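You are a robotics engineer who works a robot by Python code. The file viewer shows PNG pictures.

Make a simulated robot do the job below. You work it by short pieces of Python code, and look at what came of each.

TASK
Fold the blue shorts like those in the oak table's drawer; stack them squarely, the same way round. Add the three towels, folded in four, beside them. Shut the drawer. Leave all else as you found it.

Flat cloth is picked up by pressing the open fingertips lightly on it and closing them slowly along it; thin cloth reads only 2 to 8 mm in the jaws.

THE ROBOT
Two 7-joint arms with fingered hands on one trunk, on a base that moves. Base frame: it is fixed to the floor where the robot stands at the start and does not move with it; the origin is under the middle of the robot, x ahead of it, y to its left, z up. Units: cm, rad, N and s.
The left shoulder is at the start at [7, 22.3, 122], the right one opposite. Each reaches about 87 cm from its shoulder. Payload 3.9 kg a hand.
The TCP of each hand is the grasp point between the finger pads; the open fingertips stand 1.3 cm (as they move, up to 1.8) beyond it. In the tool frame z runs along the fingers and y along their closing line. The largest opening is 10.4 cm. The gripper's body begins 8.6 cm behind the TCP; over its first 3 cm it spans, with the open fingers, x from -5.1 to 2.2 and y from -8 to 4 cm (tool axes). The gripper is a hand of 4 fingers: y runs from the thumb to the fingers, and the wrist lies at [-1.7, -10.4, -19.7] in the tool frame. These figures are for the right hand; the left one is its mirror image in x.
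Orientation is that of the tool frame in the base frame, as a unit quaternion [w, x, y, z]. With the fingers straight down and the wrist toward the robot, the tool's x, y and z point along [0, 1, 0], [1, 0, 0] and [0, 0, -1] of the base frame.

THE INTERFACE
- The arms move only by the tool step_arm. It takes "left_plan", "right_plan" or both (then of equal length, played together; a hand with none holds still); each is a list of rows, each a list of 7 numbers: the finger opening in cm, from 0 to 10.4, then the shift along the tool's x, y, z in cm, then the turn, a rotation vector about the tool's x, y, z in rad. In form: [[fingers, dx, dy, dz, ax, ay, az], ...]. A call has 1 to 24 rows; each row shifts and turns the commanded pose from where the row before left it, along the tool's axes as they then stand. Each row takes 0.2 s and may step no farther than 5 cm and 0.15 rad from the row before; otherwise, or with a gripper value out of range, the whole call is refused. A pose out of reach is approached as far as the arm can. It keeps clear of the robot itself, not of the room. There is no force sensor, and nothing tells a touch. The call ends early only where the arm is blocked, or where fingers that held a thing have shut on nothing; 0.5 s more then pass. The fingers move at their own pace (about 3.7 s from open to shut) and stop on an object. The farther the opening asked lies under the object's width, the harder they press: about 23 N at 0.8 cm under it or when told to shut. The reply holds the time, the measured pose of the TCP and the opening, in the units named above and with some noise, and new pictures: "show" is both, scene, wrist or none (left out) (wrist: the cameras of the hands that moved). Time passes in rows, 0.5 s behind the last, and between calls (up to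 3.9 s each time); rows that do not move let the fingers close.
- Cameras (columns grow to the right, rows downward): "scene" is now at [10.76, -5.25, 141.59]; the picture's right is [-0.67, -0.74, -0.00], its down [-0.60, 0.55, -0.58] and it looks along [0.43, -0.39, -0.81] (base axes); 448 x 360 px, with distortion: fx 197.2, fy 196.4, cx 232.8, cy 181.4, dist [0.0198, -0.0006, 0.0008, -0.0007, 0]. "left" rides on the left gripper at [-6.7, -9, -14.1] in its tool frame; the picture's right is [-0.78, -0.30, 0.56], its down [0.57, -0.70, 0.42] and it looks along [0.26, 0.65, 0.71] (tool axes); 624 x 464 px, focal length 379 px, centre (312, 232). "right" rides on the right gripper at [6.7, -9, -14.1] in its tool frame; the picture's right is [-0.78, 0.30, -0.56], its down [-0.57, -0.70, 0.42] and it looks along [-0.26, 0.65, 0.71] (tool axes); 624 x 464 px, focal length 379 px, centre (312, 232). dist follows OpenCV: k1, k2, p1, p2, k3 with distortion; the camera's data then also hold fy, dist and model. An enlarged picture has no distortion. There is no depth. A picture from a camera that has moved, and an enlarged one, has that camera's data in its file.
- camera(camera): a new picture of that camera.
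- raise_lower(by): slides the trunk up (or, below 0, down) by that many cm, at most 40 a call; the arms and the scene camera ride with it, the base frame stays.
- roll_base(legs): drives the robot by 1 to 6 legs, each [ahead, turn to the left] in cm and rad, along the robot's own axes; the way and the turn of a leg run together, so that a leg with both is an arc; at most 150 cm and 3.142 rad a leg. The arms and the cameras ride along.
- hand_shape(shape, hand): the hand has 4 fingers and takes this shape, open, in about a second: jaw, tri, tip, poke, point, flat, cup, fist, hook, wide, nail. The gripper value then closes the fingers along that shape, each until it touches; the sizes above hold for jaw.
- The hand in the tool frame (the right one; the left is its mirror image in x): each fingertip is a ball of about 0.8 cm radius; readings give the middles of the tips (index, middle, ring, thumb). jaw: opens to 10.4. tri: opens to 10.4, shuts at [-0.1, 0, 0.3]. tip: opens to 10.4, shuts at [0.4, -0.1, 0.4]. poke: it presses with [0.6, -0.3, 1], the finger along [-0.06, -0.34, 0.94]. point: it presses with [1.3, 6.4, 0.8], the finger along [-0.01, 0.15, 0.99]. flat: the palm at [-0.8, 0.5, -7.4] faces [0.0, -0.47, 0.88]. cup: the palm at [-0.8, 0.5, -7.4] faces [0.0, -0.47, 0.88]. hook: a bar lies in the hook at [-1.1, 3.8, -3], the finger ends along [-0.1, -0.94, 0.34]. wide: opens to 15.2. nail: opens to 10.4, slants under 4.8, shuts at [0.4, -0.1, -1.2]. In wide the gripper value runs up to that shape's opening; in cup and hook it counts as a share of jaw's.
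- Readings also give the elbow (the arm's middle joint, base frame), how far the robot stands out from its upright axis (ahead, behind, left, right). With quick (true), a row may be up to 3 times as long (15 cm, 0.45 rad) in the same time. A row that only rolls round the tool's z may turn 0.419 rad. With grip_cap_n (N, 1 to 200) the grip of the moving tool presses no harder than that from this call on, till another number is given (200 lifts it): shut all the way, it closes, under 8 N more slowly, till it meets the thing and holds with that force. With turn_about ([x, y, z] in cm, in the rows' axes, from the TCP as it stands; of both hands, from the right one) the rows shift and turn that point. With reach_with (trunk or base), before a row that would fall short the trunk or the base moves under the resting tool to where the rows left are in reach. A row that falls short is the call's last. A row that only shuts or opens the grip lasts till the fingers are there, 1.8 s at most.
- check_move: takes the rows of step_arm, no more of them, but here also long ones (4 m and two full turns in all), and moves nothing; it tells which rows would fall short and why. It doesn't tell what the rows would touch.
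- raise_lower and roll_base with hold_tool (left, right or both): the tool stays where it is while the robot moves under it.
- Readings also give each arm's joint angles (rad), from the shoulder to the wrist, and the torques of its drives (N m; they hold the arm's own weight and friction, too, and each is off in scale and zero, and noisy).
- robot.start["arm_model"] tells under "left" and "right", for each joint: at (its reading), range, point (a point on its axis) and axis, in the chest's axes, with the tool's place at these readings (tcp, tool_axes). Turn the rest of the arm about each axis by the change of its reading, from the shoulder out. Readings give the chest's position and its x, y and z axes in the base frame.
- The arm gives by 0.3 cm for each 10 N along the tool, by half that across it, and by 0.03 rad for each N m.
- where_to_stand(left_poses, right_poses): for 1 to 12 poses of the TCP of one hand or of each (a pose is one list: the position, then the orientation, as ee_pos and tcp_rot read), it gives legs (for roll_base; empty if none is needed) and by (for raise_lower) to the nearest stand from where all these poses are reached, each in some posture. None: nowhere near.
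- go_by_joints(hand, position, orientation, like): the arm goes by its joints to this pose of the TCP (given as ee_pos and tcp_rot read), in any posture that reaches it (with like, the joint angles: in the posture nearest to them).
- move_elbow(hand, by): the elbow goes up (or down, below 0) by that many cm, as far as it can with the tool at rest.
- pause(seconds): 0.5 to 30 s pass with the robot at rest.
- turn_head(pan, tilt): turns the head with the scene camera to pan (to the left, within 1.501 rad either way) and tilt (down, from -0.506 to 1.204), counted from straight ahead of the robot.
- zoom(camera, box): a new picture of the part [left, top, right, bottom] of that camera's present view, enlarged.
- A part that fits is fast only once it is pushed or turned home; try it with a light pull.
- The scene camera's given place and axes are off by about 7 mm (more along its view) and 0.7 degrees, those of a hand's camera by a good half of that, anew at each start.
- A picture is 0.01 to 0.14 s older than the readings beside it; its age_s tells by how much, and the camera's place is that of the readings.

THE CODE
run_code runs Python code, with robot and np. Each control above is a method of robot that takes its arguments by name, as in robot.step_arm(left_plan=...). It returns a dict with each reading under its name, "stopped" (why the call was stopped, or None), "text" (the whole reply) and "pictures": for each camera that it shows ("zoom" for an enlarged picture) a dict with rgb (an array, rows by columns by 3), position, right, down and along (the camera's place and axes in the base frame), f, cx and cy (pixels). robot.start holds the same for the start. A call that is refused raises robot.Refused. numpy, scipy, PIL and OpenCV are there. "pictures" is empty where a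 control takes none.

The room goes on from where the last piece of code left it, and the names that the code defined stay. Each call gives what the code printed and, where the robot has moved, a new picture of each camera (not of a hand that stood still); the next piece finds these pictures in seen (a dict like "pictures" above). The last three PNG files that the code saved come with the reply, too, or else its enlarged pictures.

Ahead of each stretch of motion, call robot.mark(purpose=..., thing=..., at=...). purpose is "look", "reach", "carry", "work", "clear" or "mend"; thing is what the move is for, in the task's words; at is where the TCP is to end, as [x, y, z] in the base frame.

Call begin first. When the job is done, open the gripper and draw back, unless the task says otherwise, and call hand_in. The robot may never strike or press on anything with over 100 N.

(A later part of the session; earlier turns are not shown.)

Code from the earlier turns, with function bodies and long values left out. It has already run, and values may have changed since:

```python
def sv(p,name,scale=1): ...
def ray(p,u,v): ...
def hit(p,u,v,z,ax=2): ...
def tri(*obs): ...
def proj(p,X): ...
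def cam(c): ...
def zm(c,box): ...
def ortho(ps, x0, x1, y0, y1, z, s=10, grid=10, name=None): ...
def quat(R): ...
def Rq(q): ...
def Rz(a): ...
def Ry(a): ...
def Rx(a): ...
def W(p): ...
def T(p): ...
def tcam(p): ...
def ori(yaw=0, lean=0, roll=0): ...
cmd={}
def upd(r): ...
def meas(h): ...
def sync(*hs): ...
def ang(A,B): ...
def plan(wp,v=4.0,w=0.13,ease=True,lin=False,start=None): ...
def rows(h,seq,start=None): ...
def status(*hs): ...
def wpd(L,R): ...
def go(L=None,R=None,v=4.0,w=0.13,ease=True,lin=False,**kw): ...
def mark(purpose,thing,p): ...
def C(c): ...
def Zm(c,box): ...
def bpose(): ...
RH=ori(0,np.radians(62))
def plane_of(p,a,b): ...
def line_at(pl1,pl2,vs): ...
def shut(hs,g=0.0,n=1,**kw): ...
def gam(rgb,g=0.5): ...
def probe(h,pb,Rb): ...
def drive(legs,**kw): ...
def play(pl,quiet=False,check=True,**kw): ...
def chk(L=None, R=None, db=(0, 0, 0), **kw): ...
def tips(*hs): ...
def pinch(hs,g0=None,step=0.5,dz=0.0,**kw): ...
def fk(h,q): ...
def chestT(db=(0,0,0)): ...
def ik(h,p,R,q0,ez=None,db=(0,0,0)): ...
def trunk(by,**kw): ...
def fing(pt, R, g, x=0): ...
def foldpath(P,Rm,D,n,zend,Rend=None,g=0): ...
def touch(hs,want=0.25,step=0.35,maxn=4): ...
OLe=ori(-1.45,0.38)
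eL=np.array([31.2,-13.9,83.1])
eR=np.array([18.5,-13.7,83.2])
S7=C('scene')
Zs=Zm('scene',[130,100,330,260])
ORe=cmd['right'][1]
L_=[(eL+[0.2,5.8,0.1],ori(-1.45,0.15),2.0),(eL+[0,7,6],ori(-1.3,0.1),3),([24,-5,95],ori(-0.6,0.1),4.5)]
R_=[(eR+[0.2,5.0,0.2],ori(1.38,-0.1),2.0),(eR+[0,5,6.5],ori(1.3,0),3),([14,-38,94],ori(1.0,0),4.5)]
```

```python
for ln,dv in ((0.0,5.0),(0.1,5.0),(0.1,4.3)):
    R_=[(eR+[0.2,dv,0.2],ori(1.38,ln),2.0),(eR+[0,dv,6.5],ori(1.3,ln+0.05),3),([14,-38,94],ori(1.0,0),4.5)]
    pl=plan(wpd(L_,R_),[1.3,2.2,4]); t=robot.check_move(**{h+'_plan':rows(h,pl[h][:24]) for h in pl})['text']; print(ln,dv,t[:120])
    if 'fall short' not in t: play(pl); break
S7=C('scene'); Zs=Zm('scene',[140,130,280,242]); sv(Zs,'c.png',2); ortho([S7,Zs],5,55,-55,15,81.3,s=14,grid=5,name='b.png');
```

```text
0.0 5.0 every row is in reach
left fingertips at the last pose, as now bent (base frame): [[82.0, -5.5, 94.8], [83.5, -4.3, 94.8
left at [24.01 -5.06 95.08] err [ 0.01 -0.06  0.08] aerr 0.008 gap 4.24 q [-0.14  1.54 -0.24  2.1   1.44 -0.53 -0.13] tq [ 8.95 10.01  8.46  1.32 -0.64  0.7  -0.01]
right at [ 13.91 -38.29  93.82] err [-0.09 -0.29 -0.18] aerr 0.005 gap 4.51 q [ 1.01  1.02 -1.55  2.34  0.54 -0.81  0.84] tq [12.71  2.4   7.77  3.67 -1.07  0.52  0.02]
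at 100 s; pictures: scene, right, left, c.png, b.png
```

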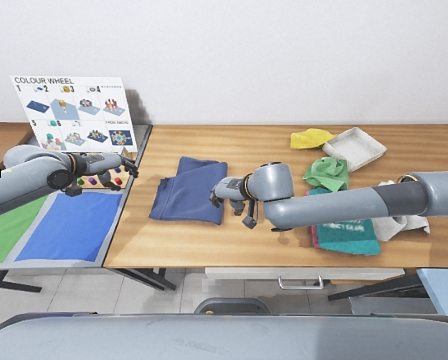

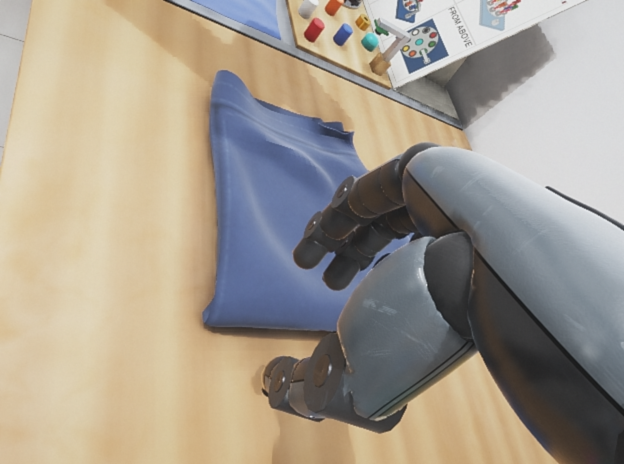

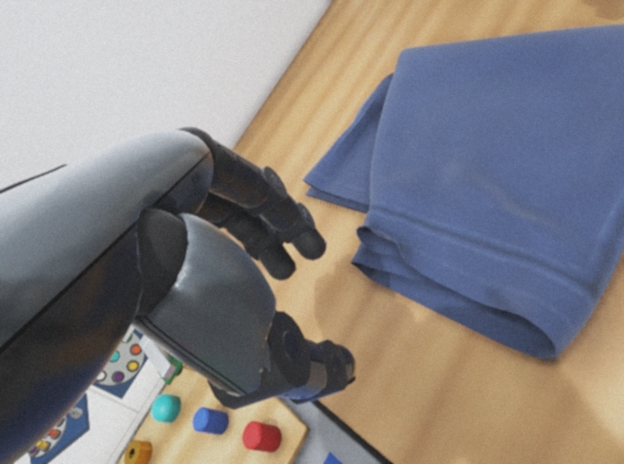

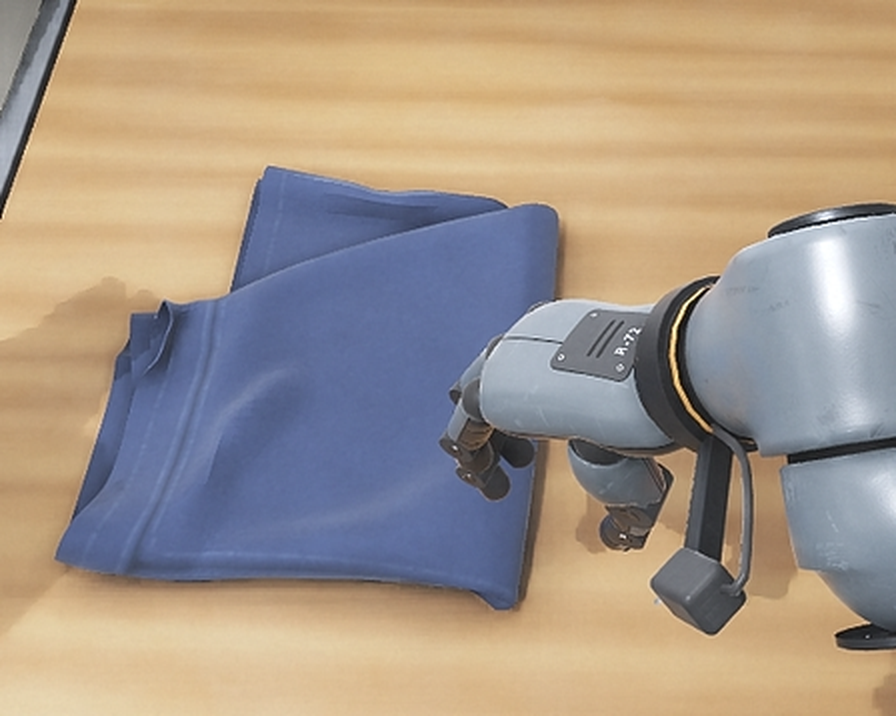

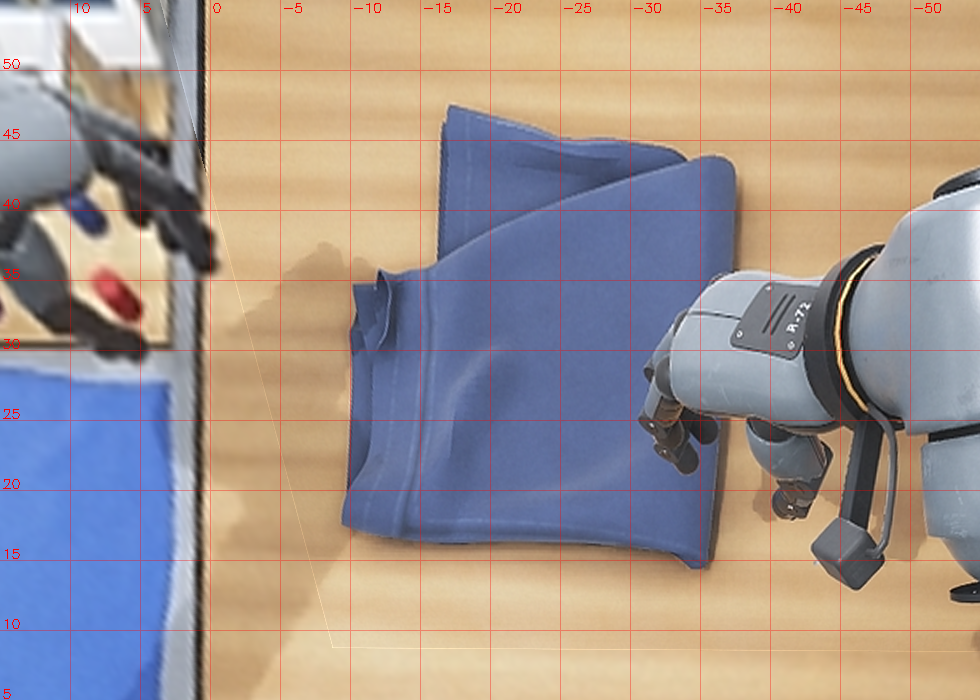

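```python
c0=np.array([28.0,-25.3,82.1]); y0=1.2
F0=np.array([15.3,-35.3,0]); F1=np.array([4.5,-31,0]); rot=-1.50
c1=F1+Rz(rot)@(c0*[1,1,0]-F0)+[0,0,c0[2]]; print(c1)
path=[(c0+(c1-c0)*s,ori(y0+rot*s,0.025),10.4) for s in (0.33,0.66,1)]
chk(R=[(c0+[-1,-1,5],ori(y0,0.025),10.4),(c0,ori(y0,0.025),10.4)]+path)
mark('reach','blue shorts',c0)
go(R=[(c0+[-3,-3,8],ori(y0,0.025),10.4)],v=2.2,quiet=True)
shut('right',10.4,quiet=True)
go(R=[(c0,ori(y0,0.025),10.4)],v=1.8)
touch('right')
```

```text
[ 15.37 -42.96  82.1 ]
19 rows; ['every row is in reach']
right at [ 27.85 -25.51  81.99] err [-0.15 -0.21 -0.11] aerr 0.007 gap 9.72 q [ 1.2   0.35 -1.69  1.35  1.11 -0.41  0.27] tq [16.98  2.08  8.91  1.47 -0.86  0.82  0.03]
right at [ 27.79 -25.53  81.55] err [-0.21 -0.23  0.15] aerr 0.007 gap 9.4 q [ 1.19  0.34 -1.69  1.34  1.11 -0.41  0.27] tq [15.24  1.27  6.21  1.42 -0.6   0.42  0.05]
right tips z [81.42 81.36 81.65 81.33] tool [[1.19, 5.94, 0.28], [-1.12, 6.03, 0.35], [-3.54, 5.9, 0.06], [0.0, -5.82, 0.07]]
at 108 s; pictures: scene, right
```

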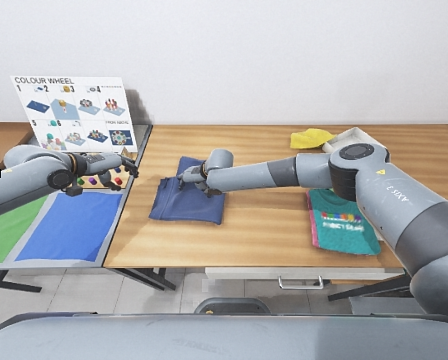

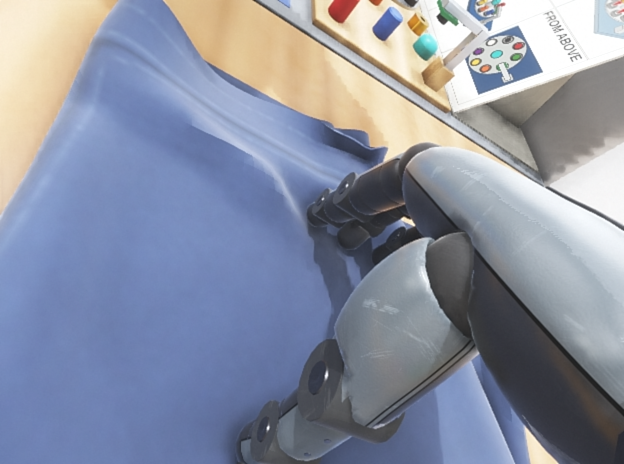

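```python
zc=cmd['right'][0][2]; c0[2]=zc; c1[2]=zc
mark('carry','blue shorts',c1)
def sl(s): return (c0+(c1-c0)*s,ori(y0+rot*s,0.025),10.4)
go(R=[sl(0.3)],v=1.2,w=0.07)
S7=C('scene'); Zs=Zm('scene',[140,130,300,258]); sv(Zs,'c.png',2); ortho([S7,Zs],-5,55,-70,5,81.3,s=13,grid=5,name='b.png');
```

```text
right at [ 24.2  -30.67  81.61] err [-0.02 -0.07  0.21] aerr 0.007 gap 9.18 q [ 0.83  0.51 -1.47  1.64  0.35 -0.77  0.93] tq [11.02  1.44  4.85  2.17 -0.18 -0.35 -0.01]
at 111 s; pictures: scene, right, c.png, b.png
```

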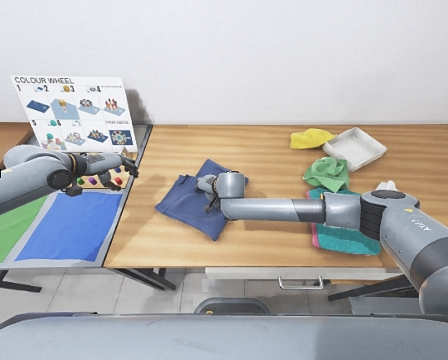

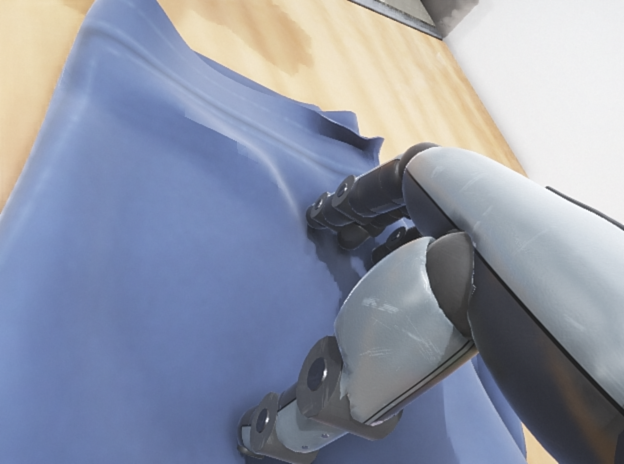

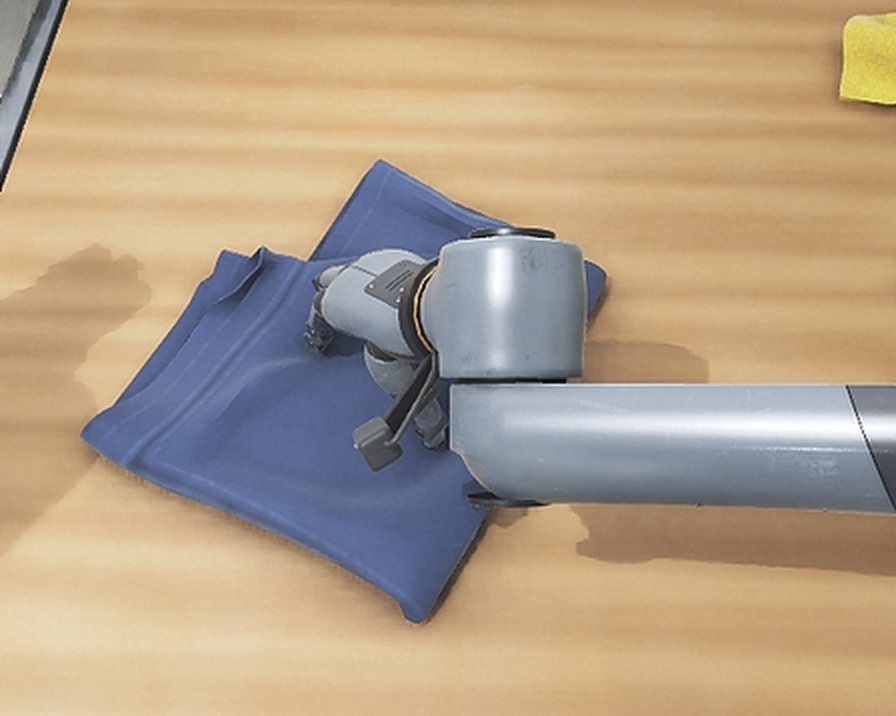

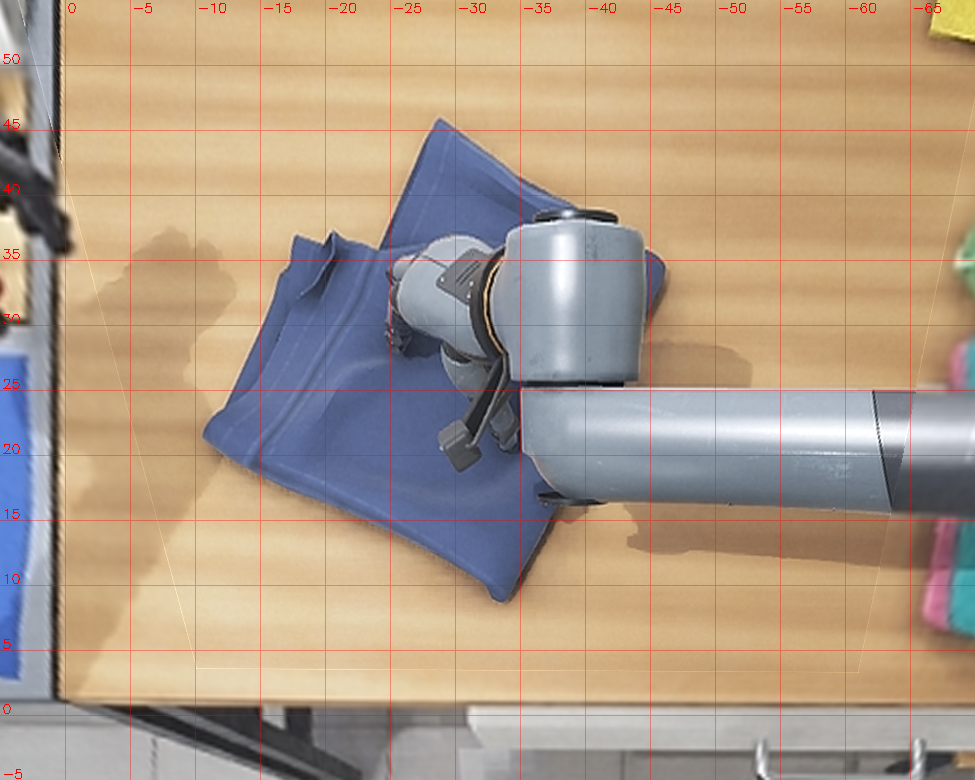

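```python
c1=c1+[1,-0.5,0]
go(R=[sl(0.65),sl(1.0)],v=1.4,w=0.085)
S7=C('scene'); Zs=Zm('scene',[170,150,330,278]); sv(Zs,'c.png',2); ortho([S7,Zs],-5,45,-80,-15,81.3,s=14,grid=5,name='b.png');
```

```text
right at [ 16.44 -43.53  81.63] err [ 0.07 -0.07  0.23] aerr 0.010 gap 9.23 q [ 0.38  0.57 -1.31  1.94 -0.17 -1.54  1.72] tq [ 5.33  0.96  2.73  3.43 -0.15 -0.63 -0.15]
at 117 s; pictures: scene, right, c.png, b.png
```

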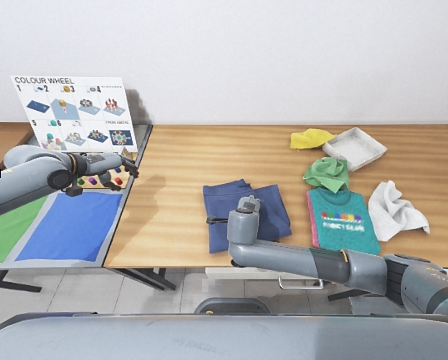

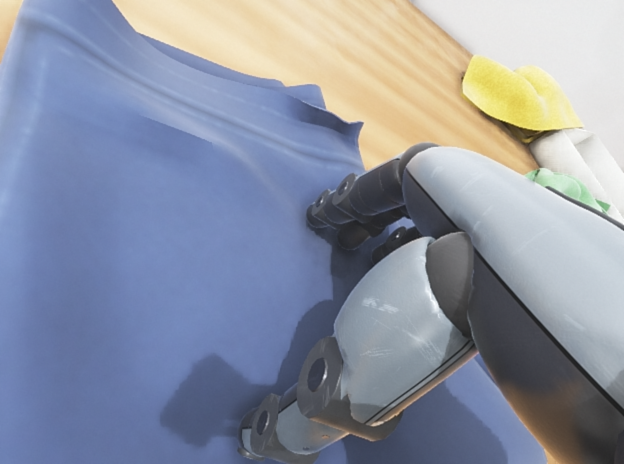

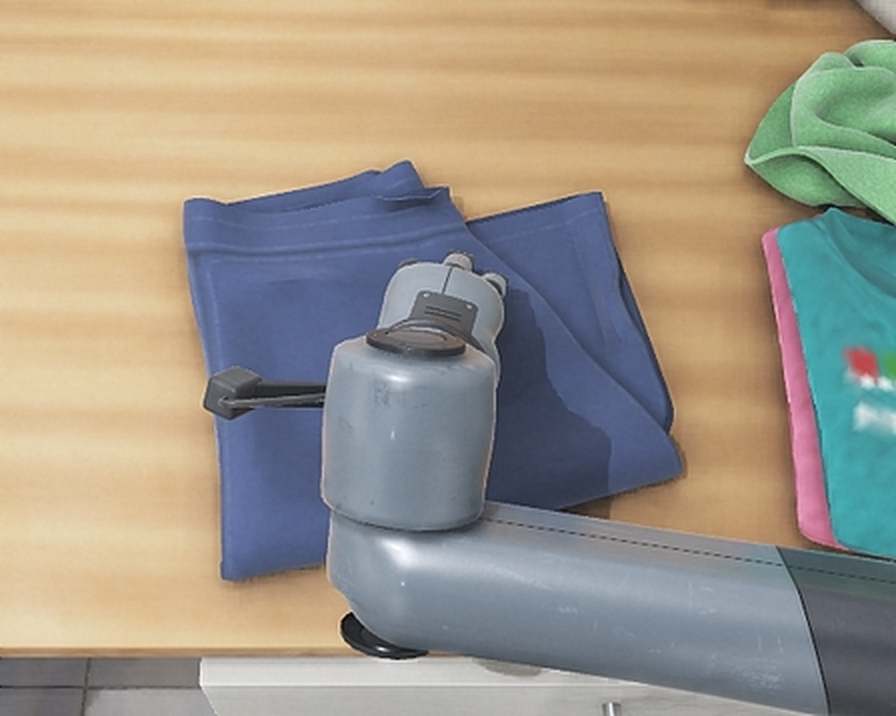

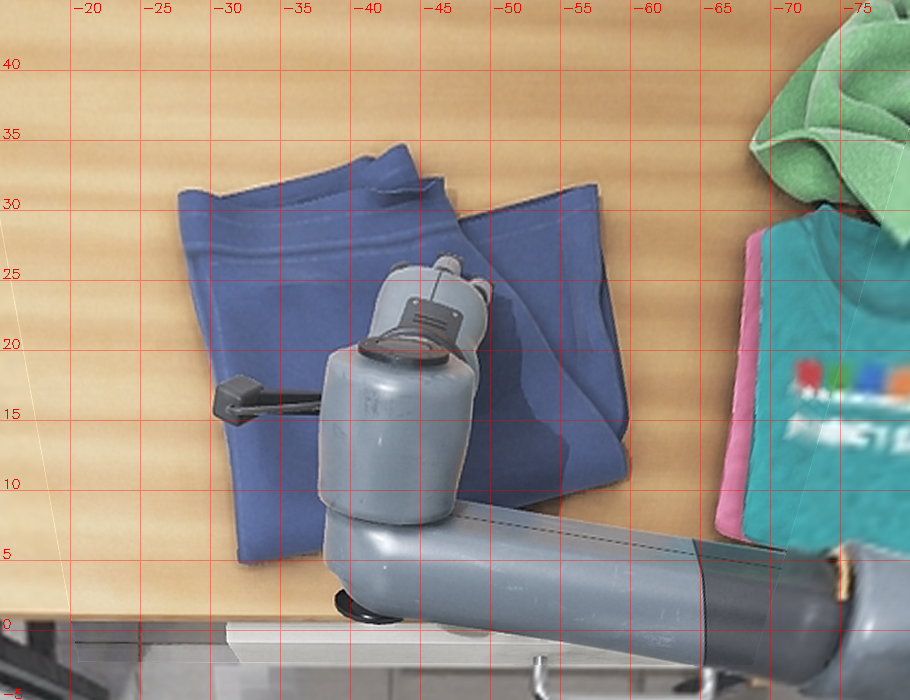

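```python
go(R=[(c1+[-2,-2.3,0],ori(y0+rot-0.23,0.025),10.4)],v=1.0,w=0.07)
S7=C('scene'); Zs=Zm('scene',[170,150,330,278]); ortho([S7,Zs],-5,45,-80,-15,81.3,s=14,grid=5,name='b.png');
```

```text
right at [ 14.5  -45.92  81.66] err [ 0.12 -0.16  0.26] aerr 0.010 gap 9.04 q [ 0.29  0.54 -1.27  1.96 -0.22 -1.7   1.85] tq [ 4.15  1.05  2.69  3.7   0.01 -0.67 -0.14]
at 122 s; pictures: scene, right, b.png
```

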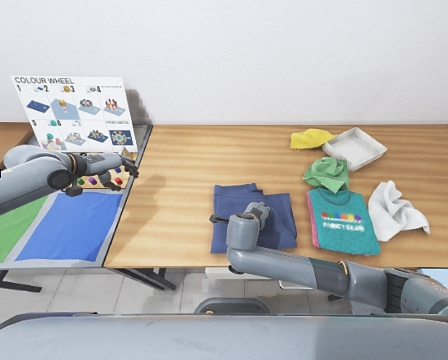

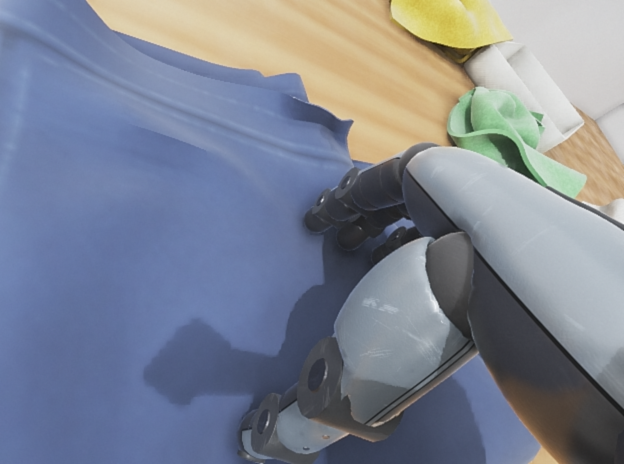

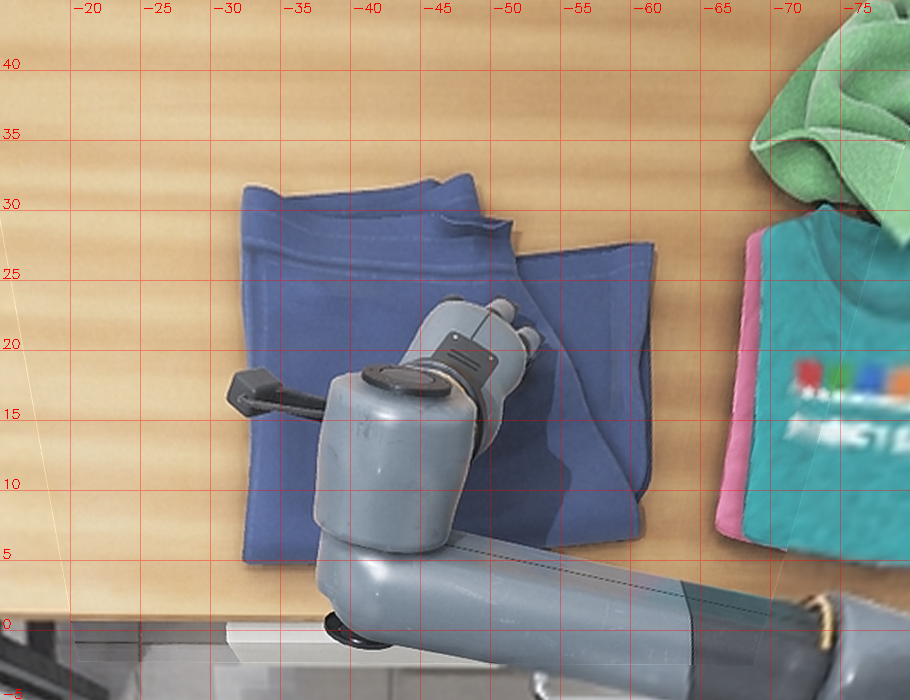

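```python
mark('clear','blue shorts',[22,-62,93])
Rb=ori(-0.1,-0.2)
R_=[([15.5,-47,84.6],ori(-0.4,-0.1),10.4),([19.5,-48,84.1],Rb,10.4),([28.5,-48.3,83.8],Rb,10.4),([28,-51,90],ori(0,0),6),([21,-62,93],ori(0.2,0.2),5)]
lp=cmd['left'][0]
L_=[([23,-7,95],ori(-0.55,0.1),5),([22.5,-9,95],ori(-0.5,0.1),5),([22,-14,94.5],ori(-0.4,0.1),5),([21.5,-19,94],ori(-0.3,0.1),5),([21,-27,93],ori(-0.2,0.1),5)]
go(L=L_,R=R_,v=[2,1.6,1.6,3,4])
S8=C('scene'); Zs=Zm('scene',[170,150,330,278]); sv(Zs,'c.png',2); ortho([S8,Zs],-5,45,-80,-15,81.3,s=14,grid=5,name='b.png');
```

```text
left at [ 20.96 -27.11  92.9 ] err [-0.04 -0.11 -0.1 ] aerr 0.005 gap 4.83 q [ 0.08  0.79 -0.74  2.3   0.06 -1.22  0.88] tq [ 7.56  3.31  5.4   7.59 -1.3   0.66 -0.04]
right at [ 21.02 -62.24  92.83] err [ 0.02 -0.24 -0.17] aerr 0.012 gap 5.02 q [ 0.04  1.4  -0.78  2.31  0.02 -0.71  1.3 ] tq [ 8.25  7.99  7.63  4.26 -0.96  0.39 -0.01]
at 126 s; pictures: scene, right, left, c.png, b.png
```

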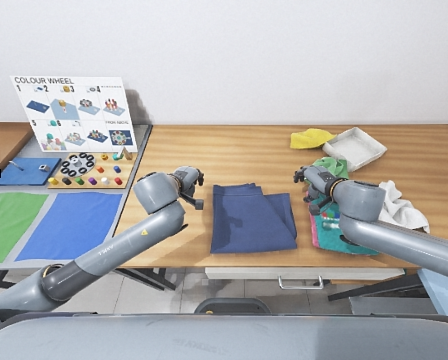

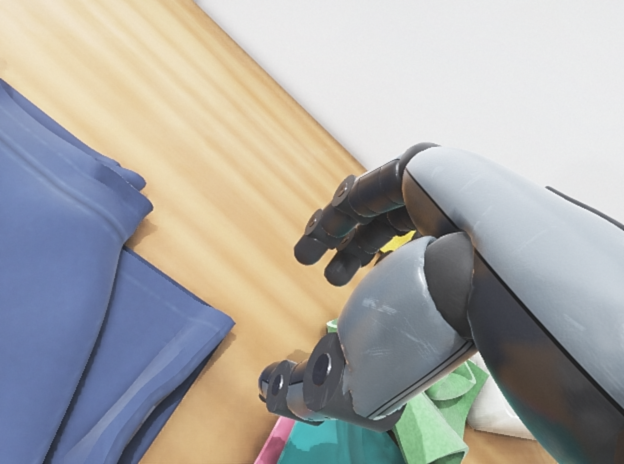

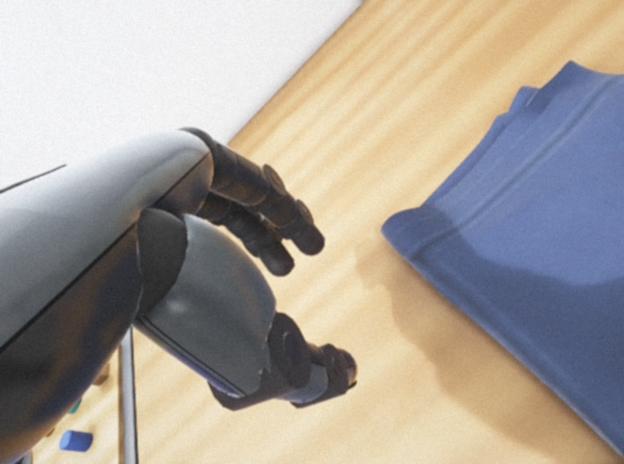

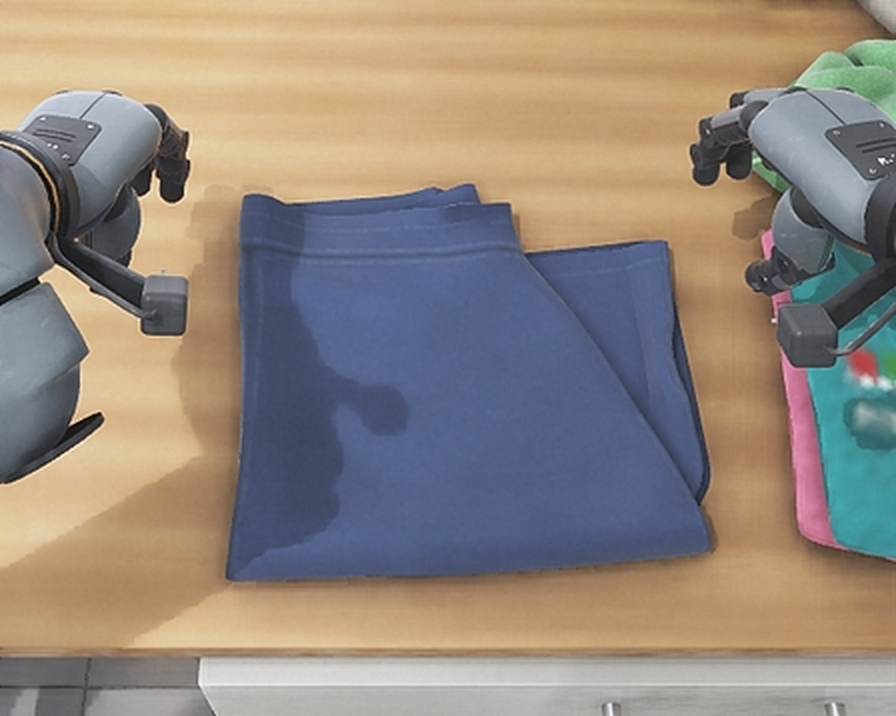

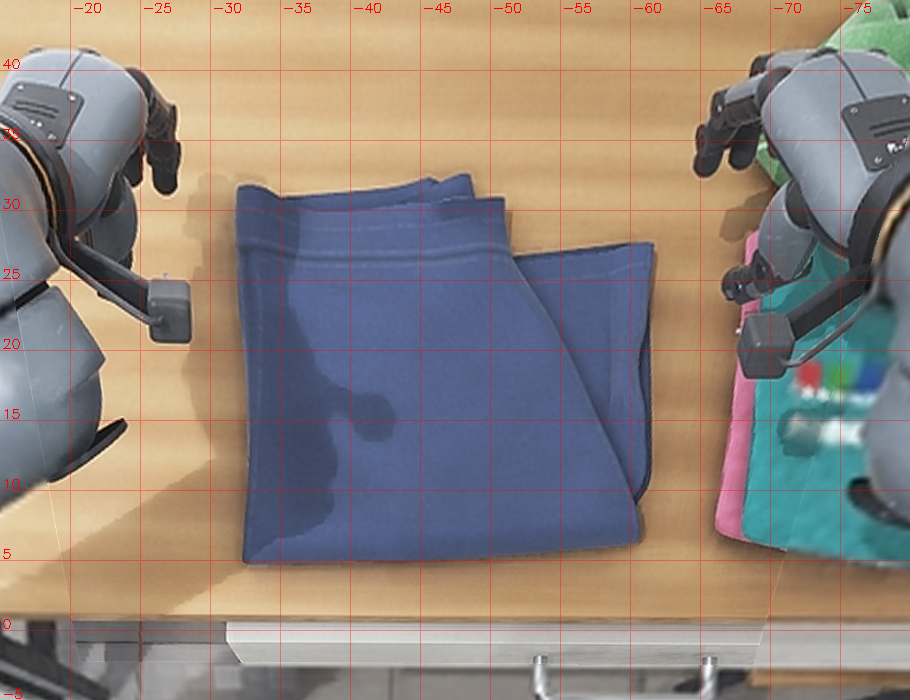

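```python
def scurve(du,dv):
    # two arcs, same heading at the end (robot heading ~0 in the table frame)
    a=2*np.arctan(dv/du); L=du/2*(a/np.sin(a) if abs(a)>1e-6 else 1); b=bpose()[2]
    return [[float(L),float(a)],[float(L),float(-a-b)]]
b=bpose(); lg=scurve(-56-b[0],-48.5-b[1]); print(b,lg)
mark('reach','drawer handle',[-12,-61.6,75.5])
drive(lg); status()
S9=C('scene'); Zh=Zm('scene',[215,190,325,278]); sv(Zh,'a.png',2); ortho([S9],-25,45,-110,-15,80.05,s=10,grid=5,name='b.png');
```

```text
[-25.98 -39.83  -0.  ] [[-15.832715111095352, 0.562501438345254], [-15.832715111095352, -0.558501438345254]]
base [-55.89 -48.09   0.  ] stopped None []
left at [ -9.3  -35.29  92.98] err [0. 0. 0.] aerr 0.000 gap 4.83 q [ 0.07  0.8  -0.74  2.3   0.06 -1.21  0.88] tq [ 7.82  3.21  5.1   7.35 -1.37  0.53  0.03]
right at [ -8.89 -70.51  92.91] err [0. 0. 0.] aerr 0.000 gap 5.02 q [ 0.04  1.4  -0.78  2.31  0.02 -0.71  1.3 ] tq [ 7.22  7.84  7.75  4.4  -1.05  0.46  0.1 ]
at 130 s; pictures: scene, right, left, a.png, b.png
```

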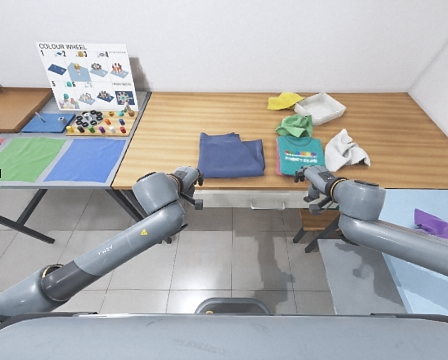

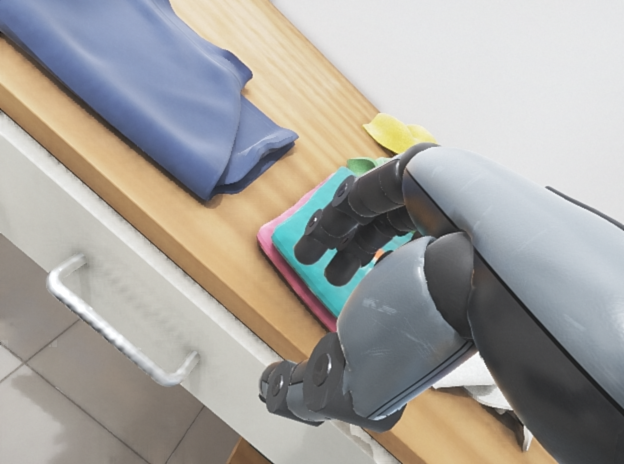

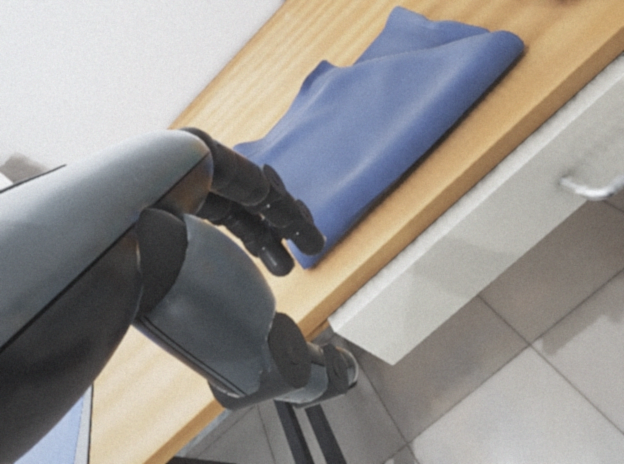

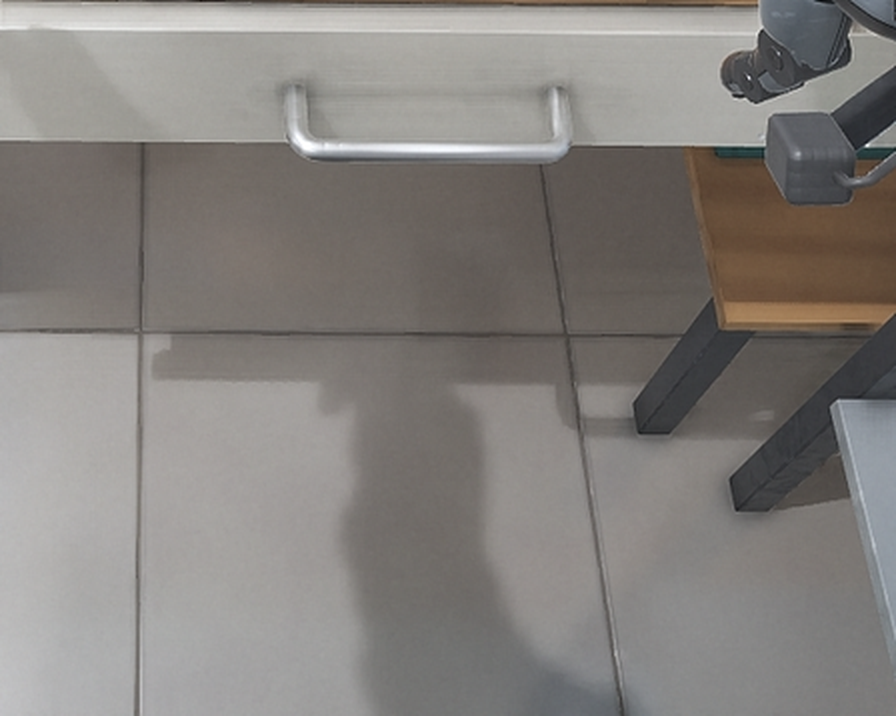

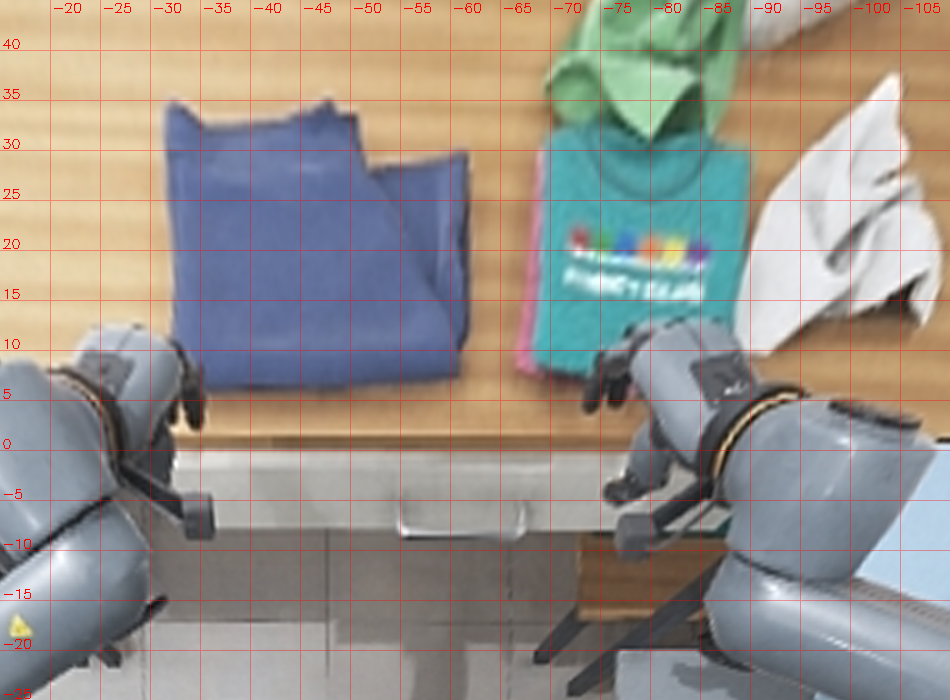

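```python
R9=C('right'); L9=C('left')
print('R bar',hit(R9,62,292,70.8),hit(R9,155,370,70.8),'roots',hit(R9,78,260,70.8),hit(R9,194,356,70.8))
print('S bar',hit(Zh,325/2,151/2,71.3),hit(Zh,540/2,152/2,71.3),'roots',hit(Zh,296/2,92/2,71.3),hit(Zh,557/2,94/2,71.3))
print(tri((R9,78,260),(Zh,296/2,92/2),(L9,565,178)),tri((R9,194,356),(Zh,557/2,94/2)))
G=np.array([-4.3,-61.4,70.6])
chk(R=[(G-11*RH[:,2]+[0,-1,1],RH,3.5),(G,RH,3.5),(G+[-38,0,0],RH,0)])
```

```text
R bar [ -4.99 -57.51  70.8 ] [ -4.82 -67.82  70.8 ] roots [ -1.9 -55.9  70.8] [ -1.44 -69.7   70.8 ]
S bar [ -3.89 -57.34  71.3 ] [ -3.92 -68.58  71.3 ] roots [ -0.35 -56.01  71.3 ] [ -0.44 -69.98  71.3 ]
(array([ -0.84, -55.89,  71.27]), [1.15, 0.45, 0.71]) (array([ -1.4 , -69.68,  71.83]), [0.57, 0.57])
36 rows; ['every row is in reach']
at 130 s; pictures: scene
```

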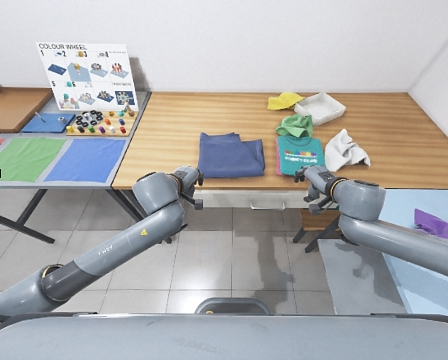

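```python
G=np.array([-4.4,-61.5,70.6])
mark('reach','drawer handle',G)
go(R=[([-13,-65,82],ori(0.1,0.75),3.5),(G-7*RH[:,2],RH,3.5),(G,RH,3.5)],v=[4,3,1.5])
shut('right')
mark('work','drawer',G+[-30.5,0,-0.1])
go(R=[(G+[-30.5,0,-0.1],RH,0)],v=2.4)
S10=C('scene'); Zs=Zm('scene',[190,160,370,304]); sv(Zs,'a.png',2); ortho([S10,Zs],-38,15,-100,-25,70,s=13,grid=5,name='b.png');
```

```text
right at [ -4.31 -61.43  70.55] err [ 0.09  0.07 -0.05] aerr 0.003 gap 3.51 q [ 0.17  0.23 -0.85  0.57 -2.15 -1.21  2.9 ] tq [ 7.63  0.39  2.37  4.24  0.24 -0.83  0.01]
right at [ -4.09 -61.42  70.48] err [ 0.31  0.08 -0.12] aerr 0.003 gap 0.32 q [ 0.18  0.23 -0.85  0.56 -2.15 -1.21  2.9 ] tq [ 6.77 -0.27  1.58  3.77 -0.05 -1.51  0.15]
right at [-34.53 -61.34  70.38] err [ 0.37  0.16 -0.12] aerr 0.005 gap 0.43 q [-0.4   0.39 -0.98  0.92 -2.28 -1.57  2.79] tq [-5.83  1.82 -0.59  2.88 -0.35 -2.18  0.1 ]
at 138 s; pictures: scene, right, a.png, b.png
```

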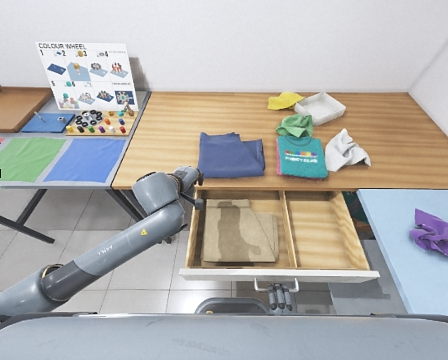

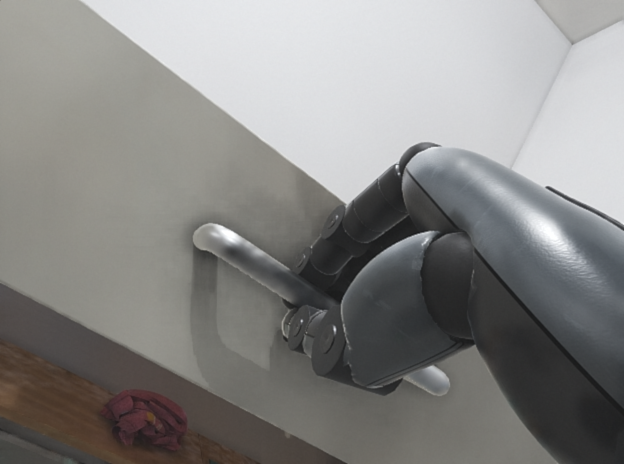

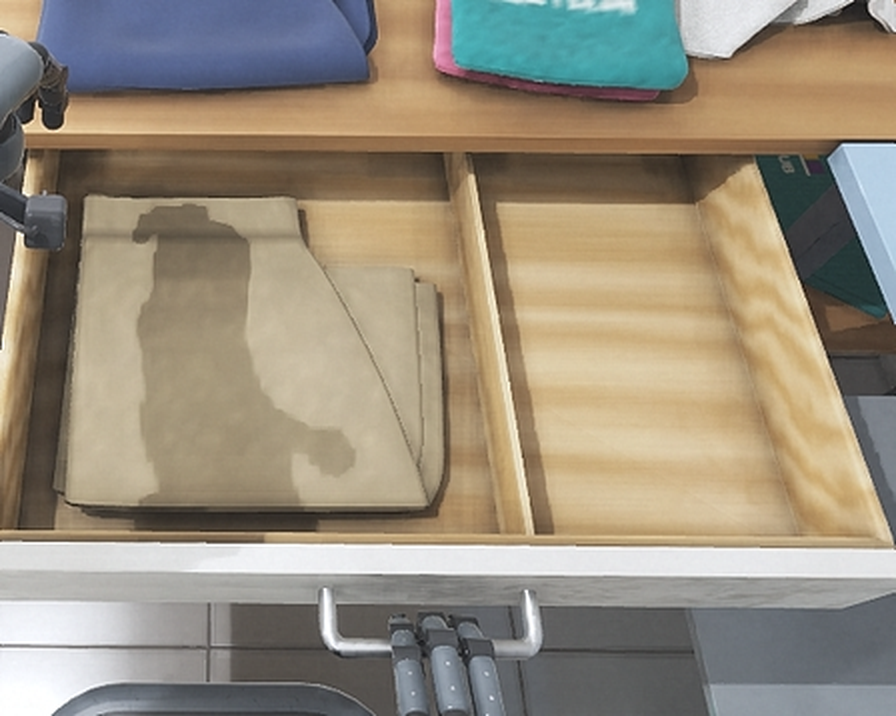

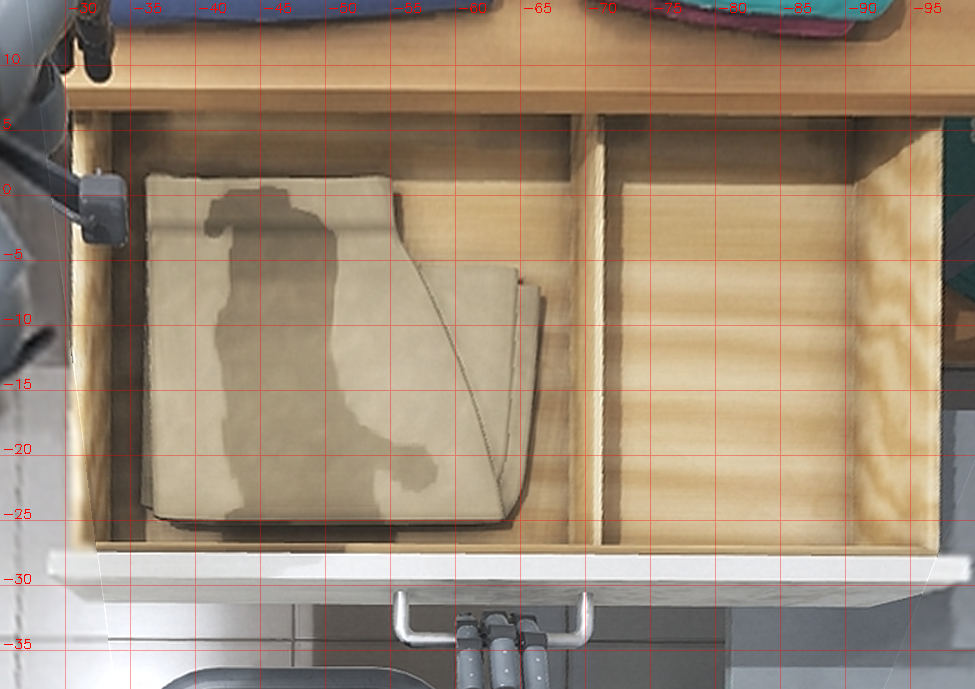

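```python
mark('work','drawer',G+[-36.5,0,-0.1])
for d in (32.5,34.5,36.5):
    go(R=[(G+[-d,0,-0.1],RH,0)],v=0.7)
    e=meas('right')[0][0]-cmd['right'][0][0]
    if e>0.65:
        go(R=[(cmd['right'][0]+[e-0.3,0,0],RH,0)]); break
S10=C('scene'); Zs=Zm('scene',[180,170,340,298]); sv(Zs,'a.png',2); ortho([S10,Zs],-42,15,-100,-25,70,s=13,grid=5,name='b.png');
```

```text
right at [-36.57 -61.36  70.3 ] err [ 0.33  0.14 -0.2 ] aerr 0.006 gap 0.43 q [-0.42  0.38 -1.    0.89 -2.29 -1.61  2.8 ] tq [-6.62  2.08 -0.96  2.31 -0.37 -1.99  0.06]
right at [-38.5  -61.34  70.32] err [ 0.4   0.16 -0.18] aerr 0.007 gap 0.38 q [-0.44  0.38 -1.01  0.87 -2.29 -1.65  2.81] tq [-6.97  1.82 -1.17  2.37 -0.54 -2.45  0.09]
right at [-40.23 -61.37  70.33] err [ 0.67  0.13 -0.17] aerr 0.007 gap 0.3 q [-0.46  0.37 -1.02  0.83 -2.3  -1.69  2.82] tq [-9.88  2.66 -2.44  0.86 -0.77 -1.78  0.08]
right at [-40.16 -61.37  70.35] err [ 0.37  0.13 -0.15] aerr 0.007 gap 0.24 q [-0.46  0.37 -1.02  0.84 -2.3  -1.69  2.82] tq [-7.57  1.9  -1.41  1.69 -0.49 -1.76  0.1 ]
at 143 s; pictures: scene, right, a.png, b.png
```

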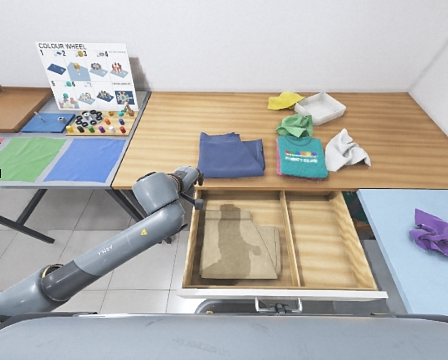

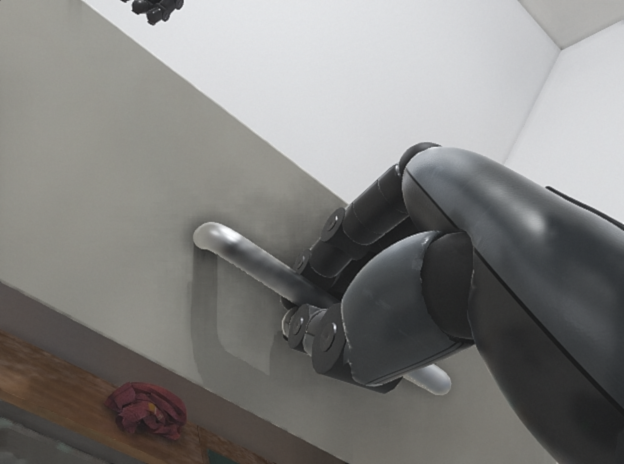

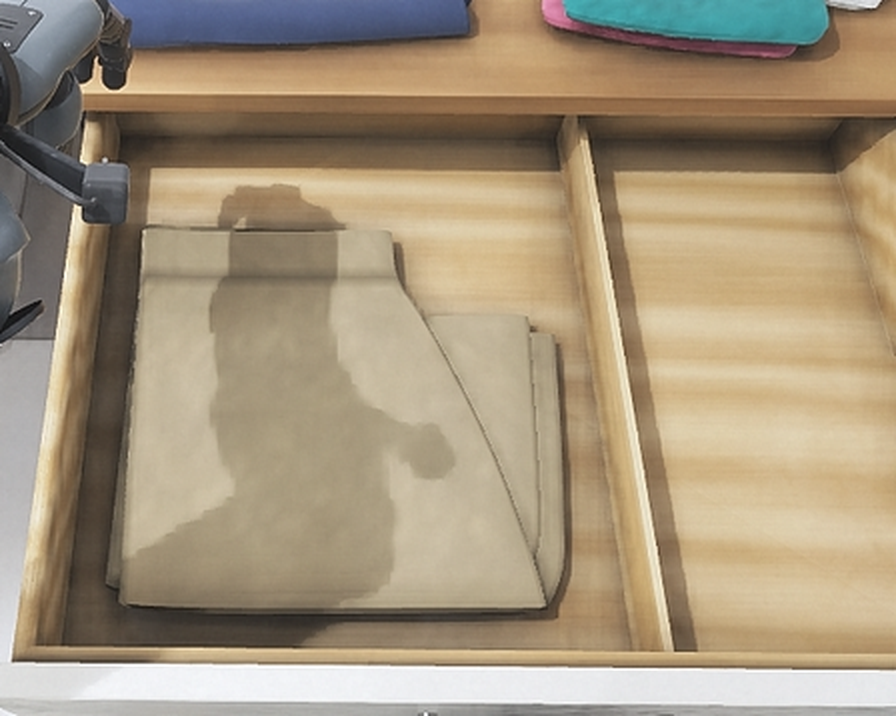

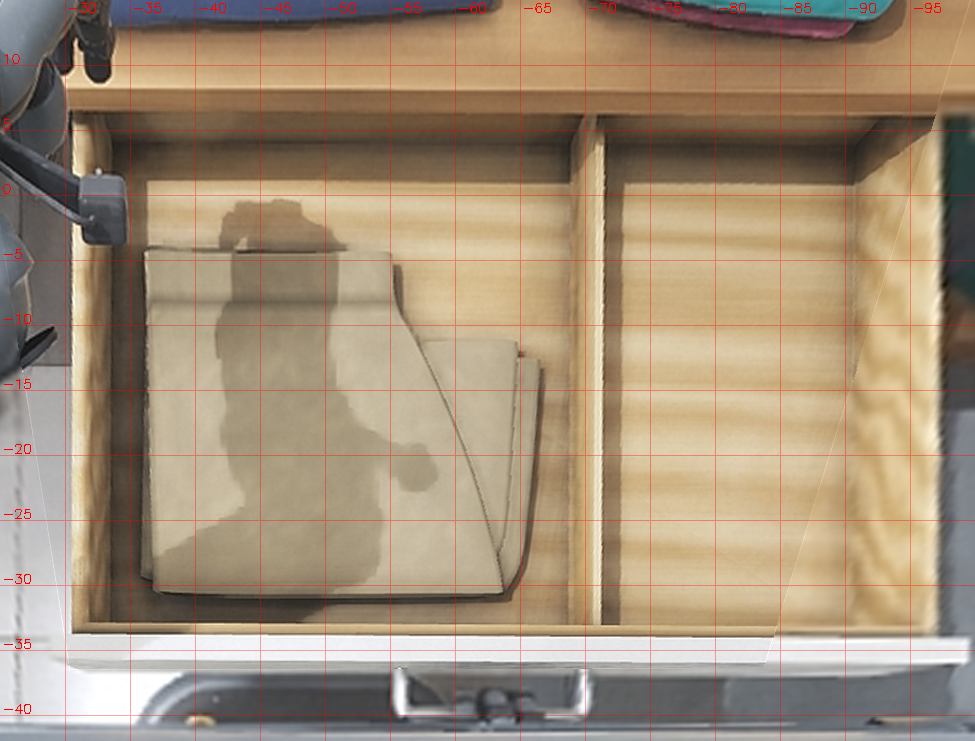

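```python
H1=cmd['right'][0].copy(); print(H1)
mark('clear','drawer handle',[-24,-60,86])
R_=[(H1-4*RH[:,2],RH,4),(H1+[-2.5,0,10.5],ori(0,0.8),4),([-24,-60,85],ori(0,0.1),4)]
chk(R=R_+[([7,-56.5,86],ori(0,0.06),4)])
play({'right':[(H1+[0.3,0,0],RH,3.6)]*3},quiet=True)
go(R=R_,v=[2,3,4])
Ra=C('right'); La=C('left'); sv(Ra,'a.png',1.5); sv(La,'b.png',1.5)
```

```text
[-40.53 -61.5   70.5 ]
18 rows; ["right hand would fall short: row 1, 2, 3, 4, 5, 6, 7, 8, 9, 10, 11, 12, 13, 14, 15, 16, 17, 18 (row 1: the arm would meet the robot's body; short by 0.6 cm and 0.0 rad; another posture of the arm reaches the last pose; with reach_with the robot looks for a place from which the rows are in reach)"]
12 rows; right hand would fall short: row 2, 3, 4, 5 (row 2: the arm would meet the robot's body; short by 1.4 cm and 0.0 rad; another posture of the arm reaches the last pose; with reach_with the robot looks for a place from which the rows are in reach)
right fingertips at the last pose, as now bent (base frame): [[23.7, -44.3, 84.8], [23.2, -46.2, 84.8], [22.6, -48.2, 85.2], [18.6, -43.8, 84.4]]
Traceback (most recent call last):
  File "code56", line 7, in <module>
    go(R=R_,v=[2,3,4])
    ~~^^^^^^^^^^^^^^^^
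  File "code7", line 75, in go
    def go(L=None,R=None,v=4.0,w=0.13,ease=True,lin=False,**kw): return play(plan(wpd(L,R),v,w,ease,lin),**kw)
                                                                        ~~~~^^^^^^^^^^^^^^^^^^^^^^^^^^^^^^^^^^
  File "code19", line 7, in play
    if 'fall short' in t: print(N,'rows;',t); raise RuntimeError('not in reach; nothing moved')
                                              ^^^^^^^^^^^^^^^^^^^^^^^^^^^^^^^^^^^^^^^^^^^^^^^^^
RuntimeError: not in reach; nothing moved
at 144 s; pictures: scene, right
```

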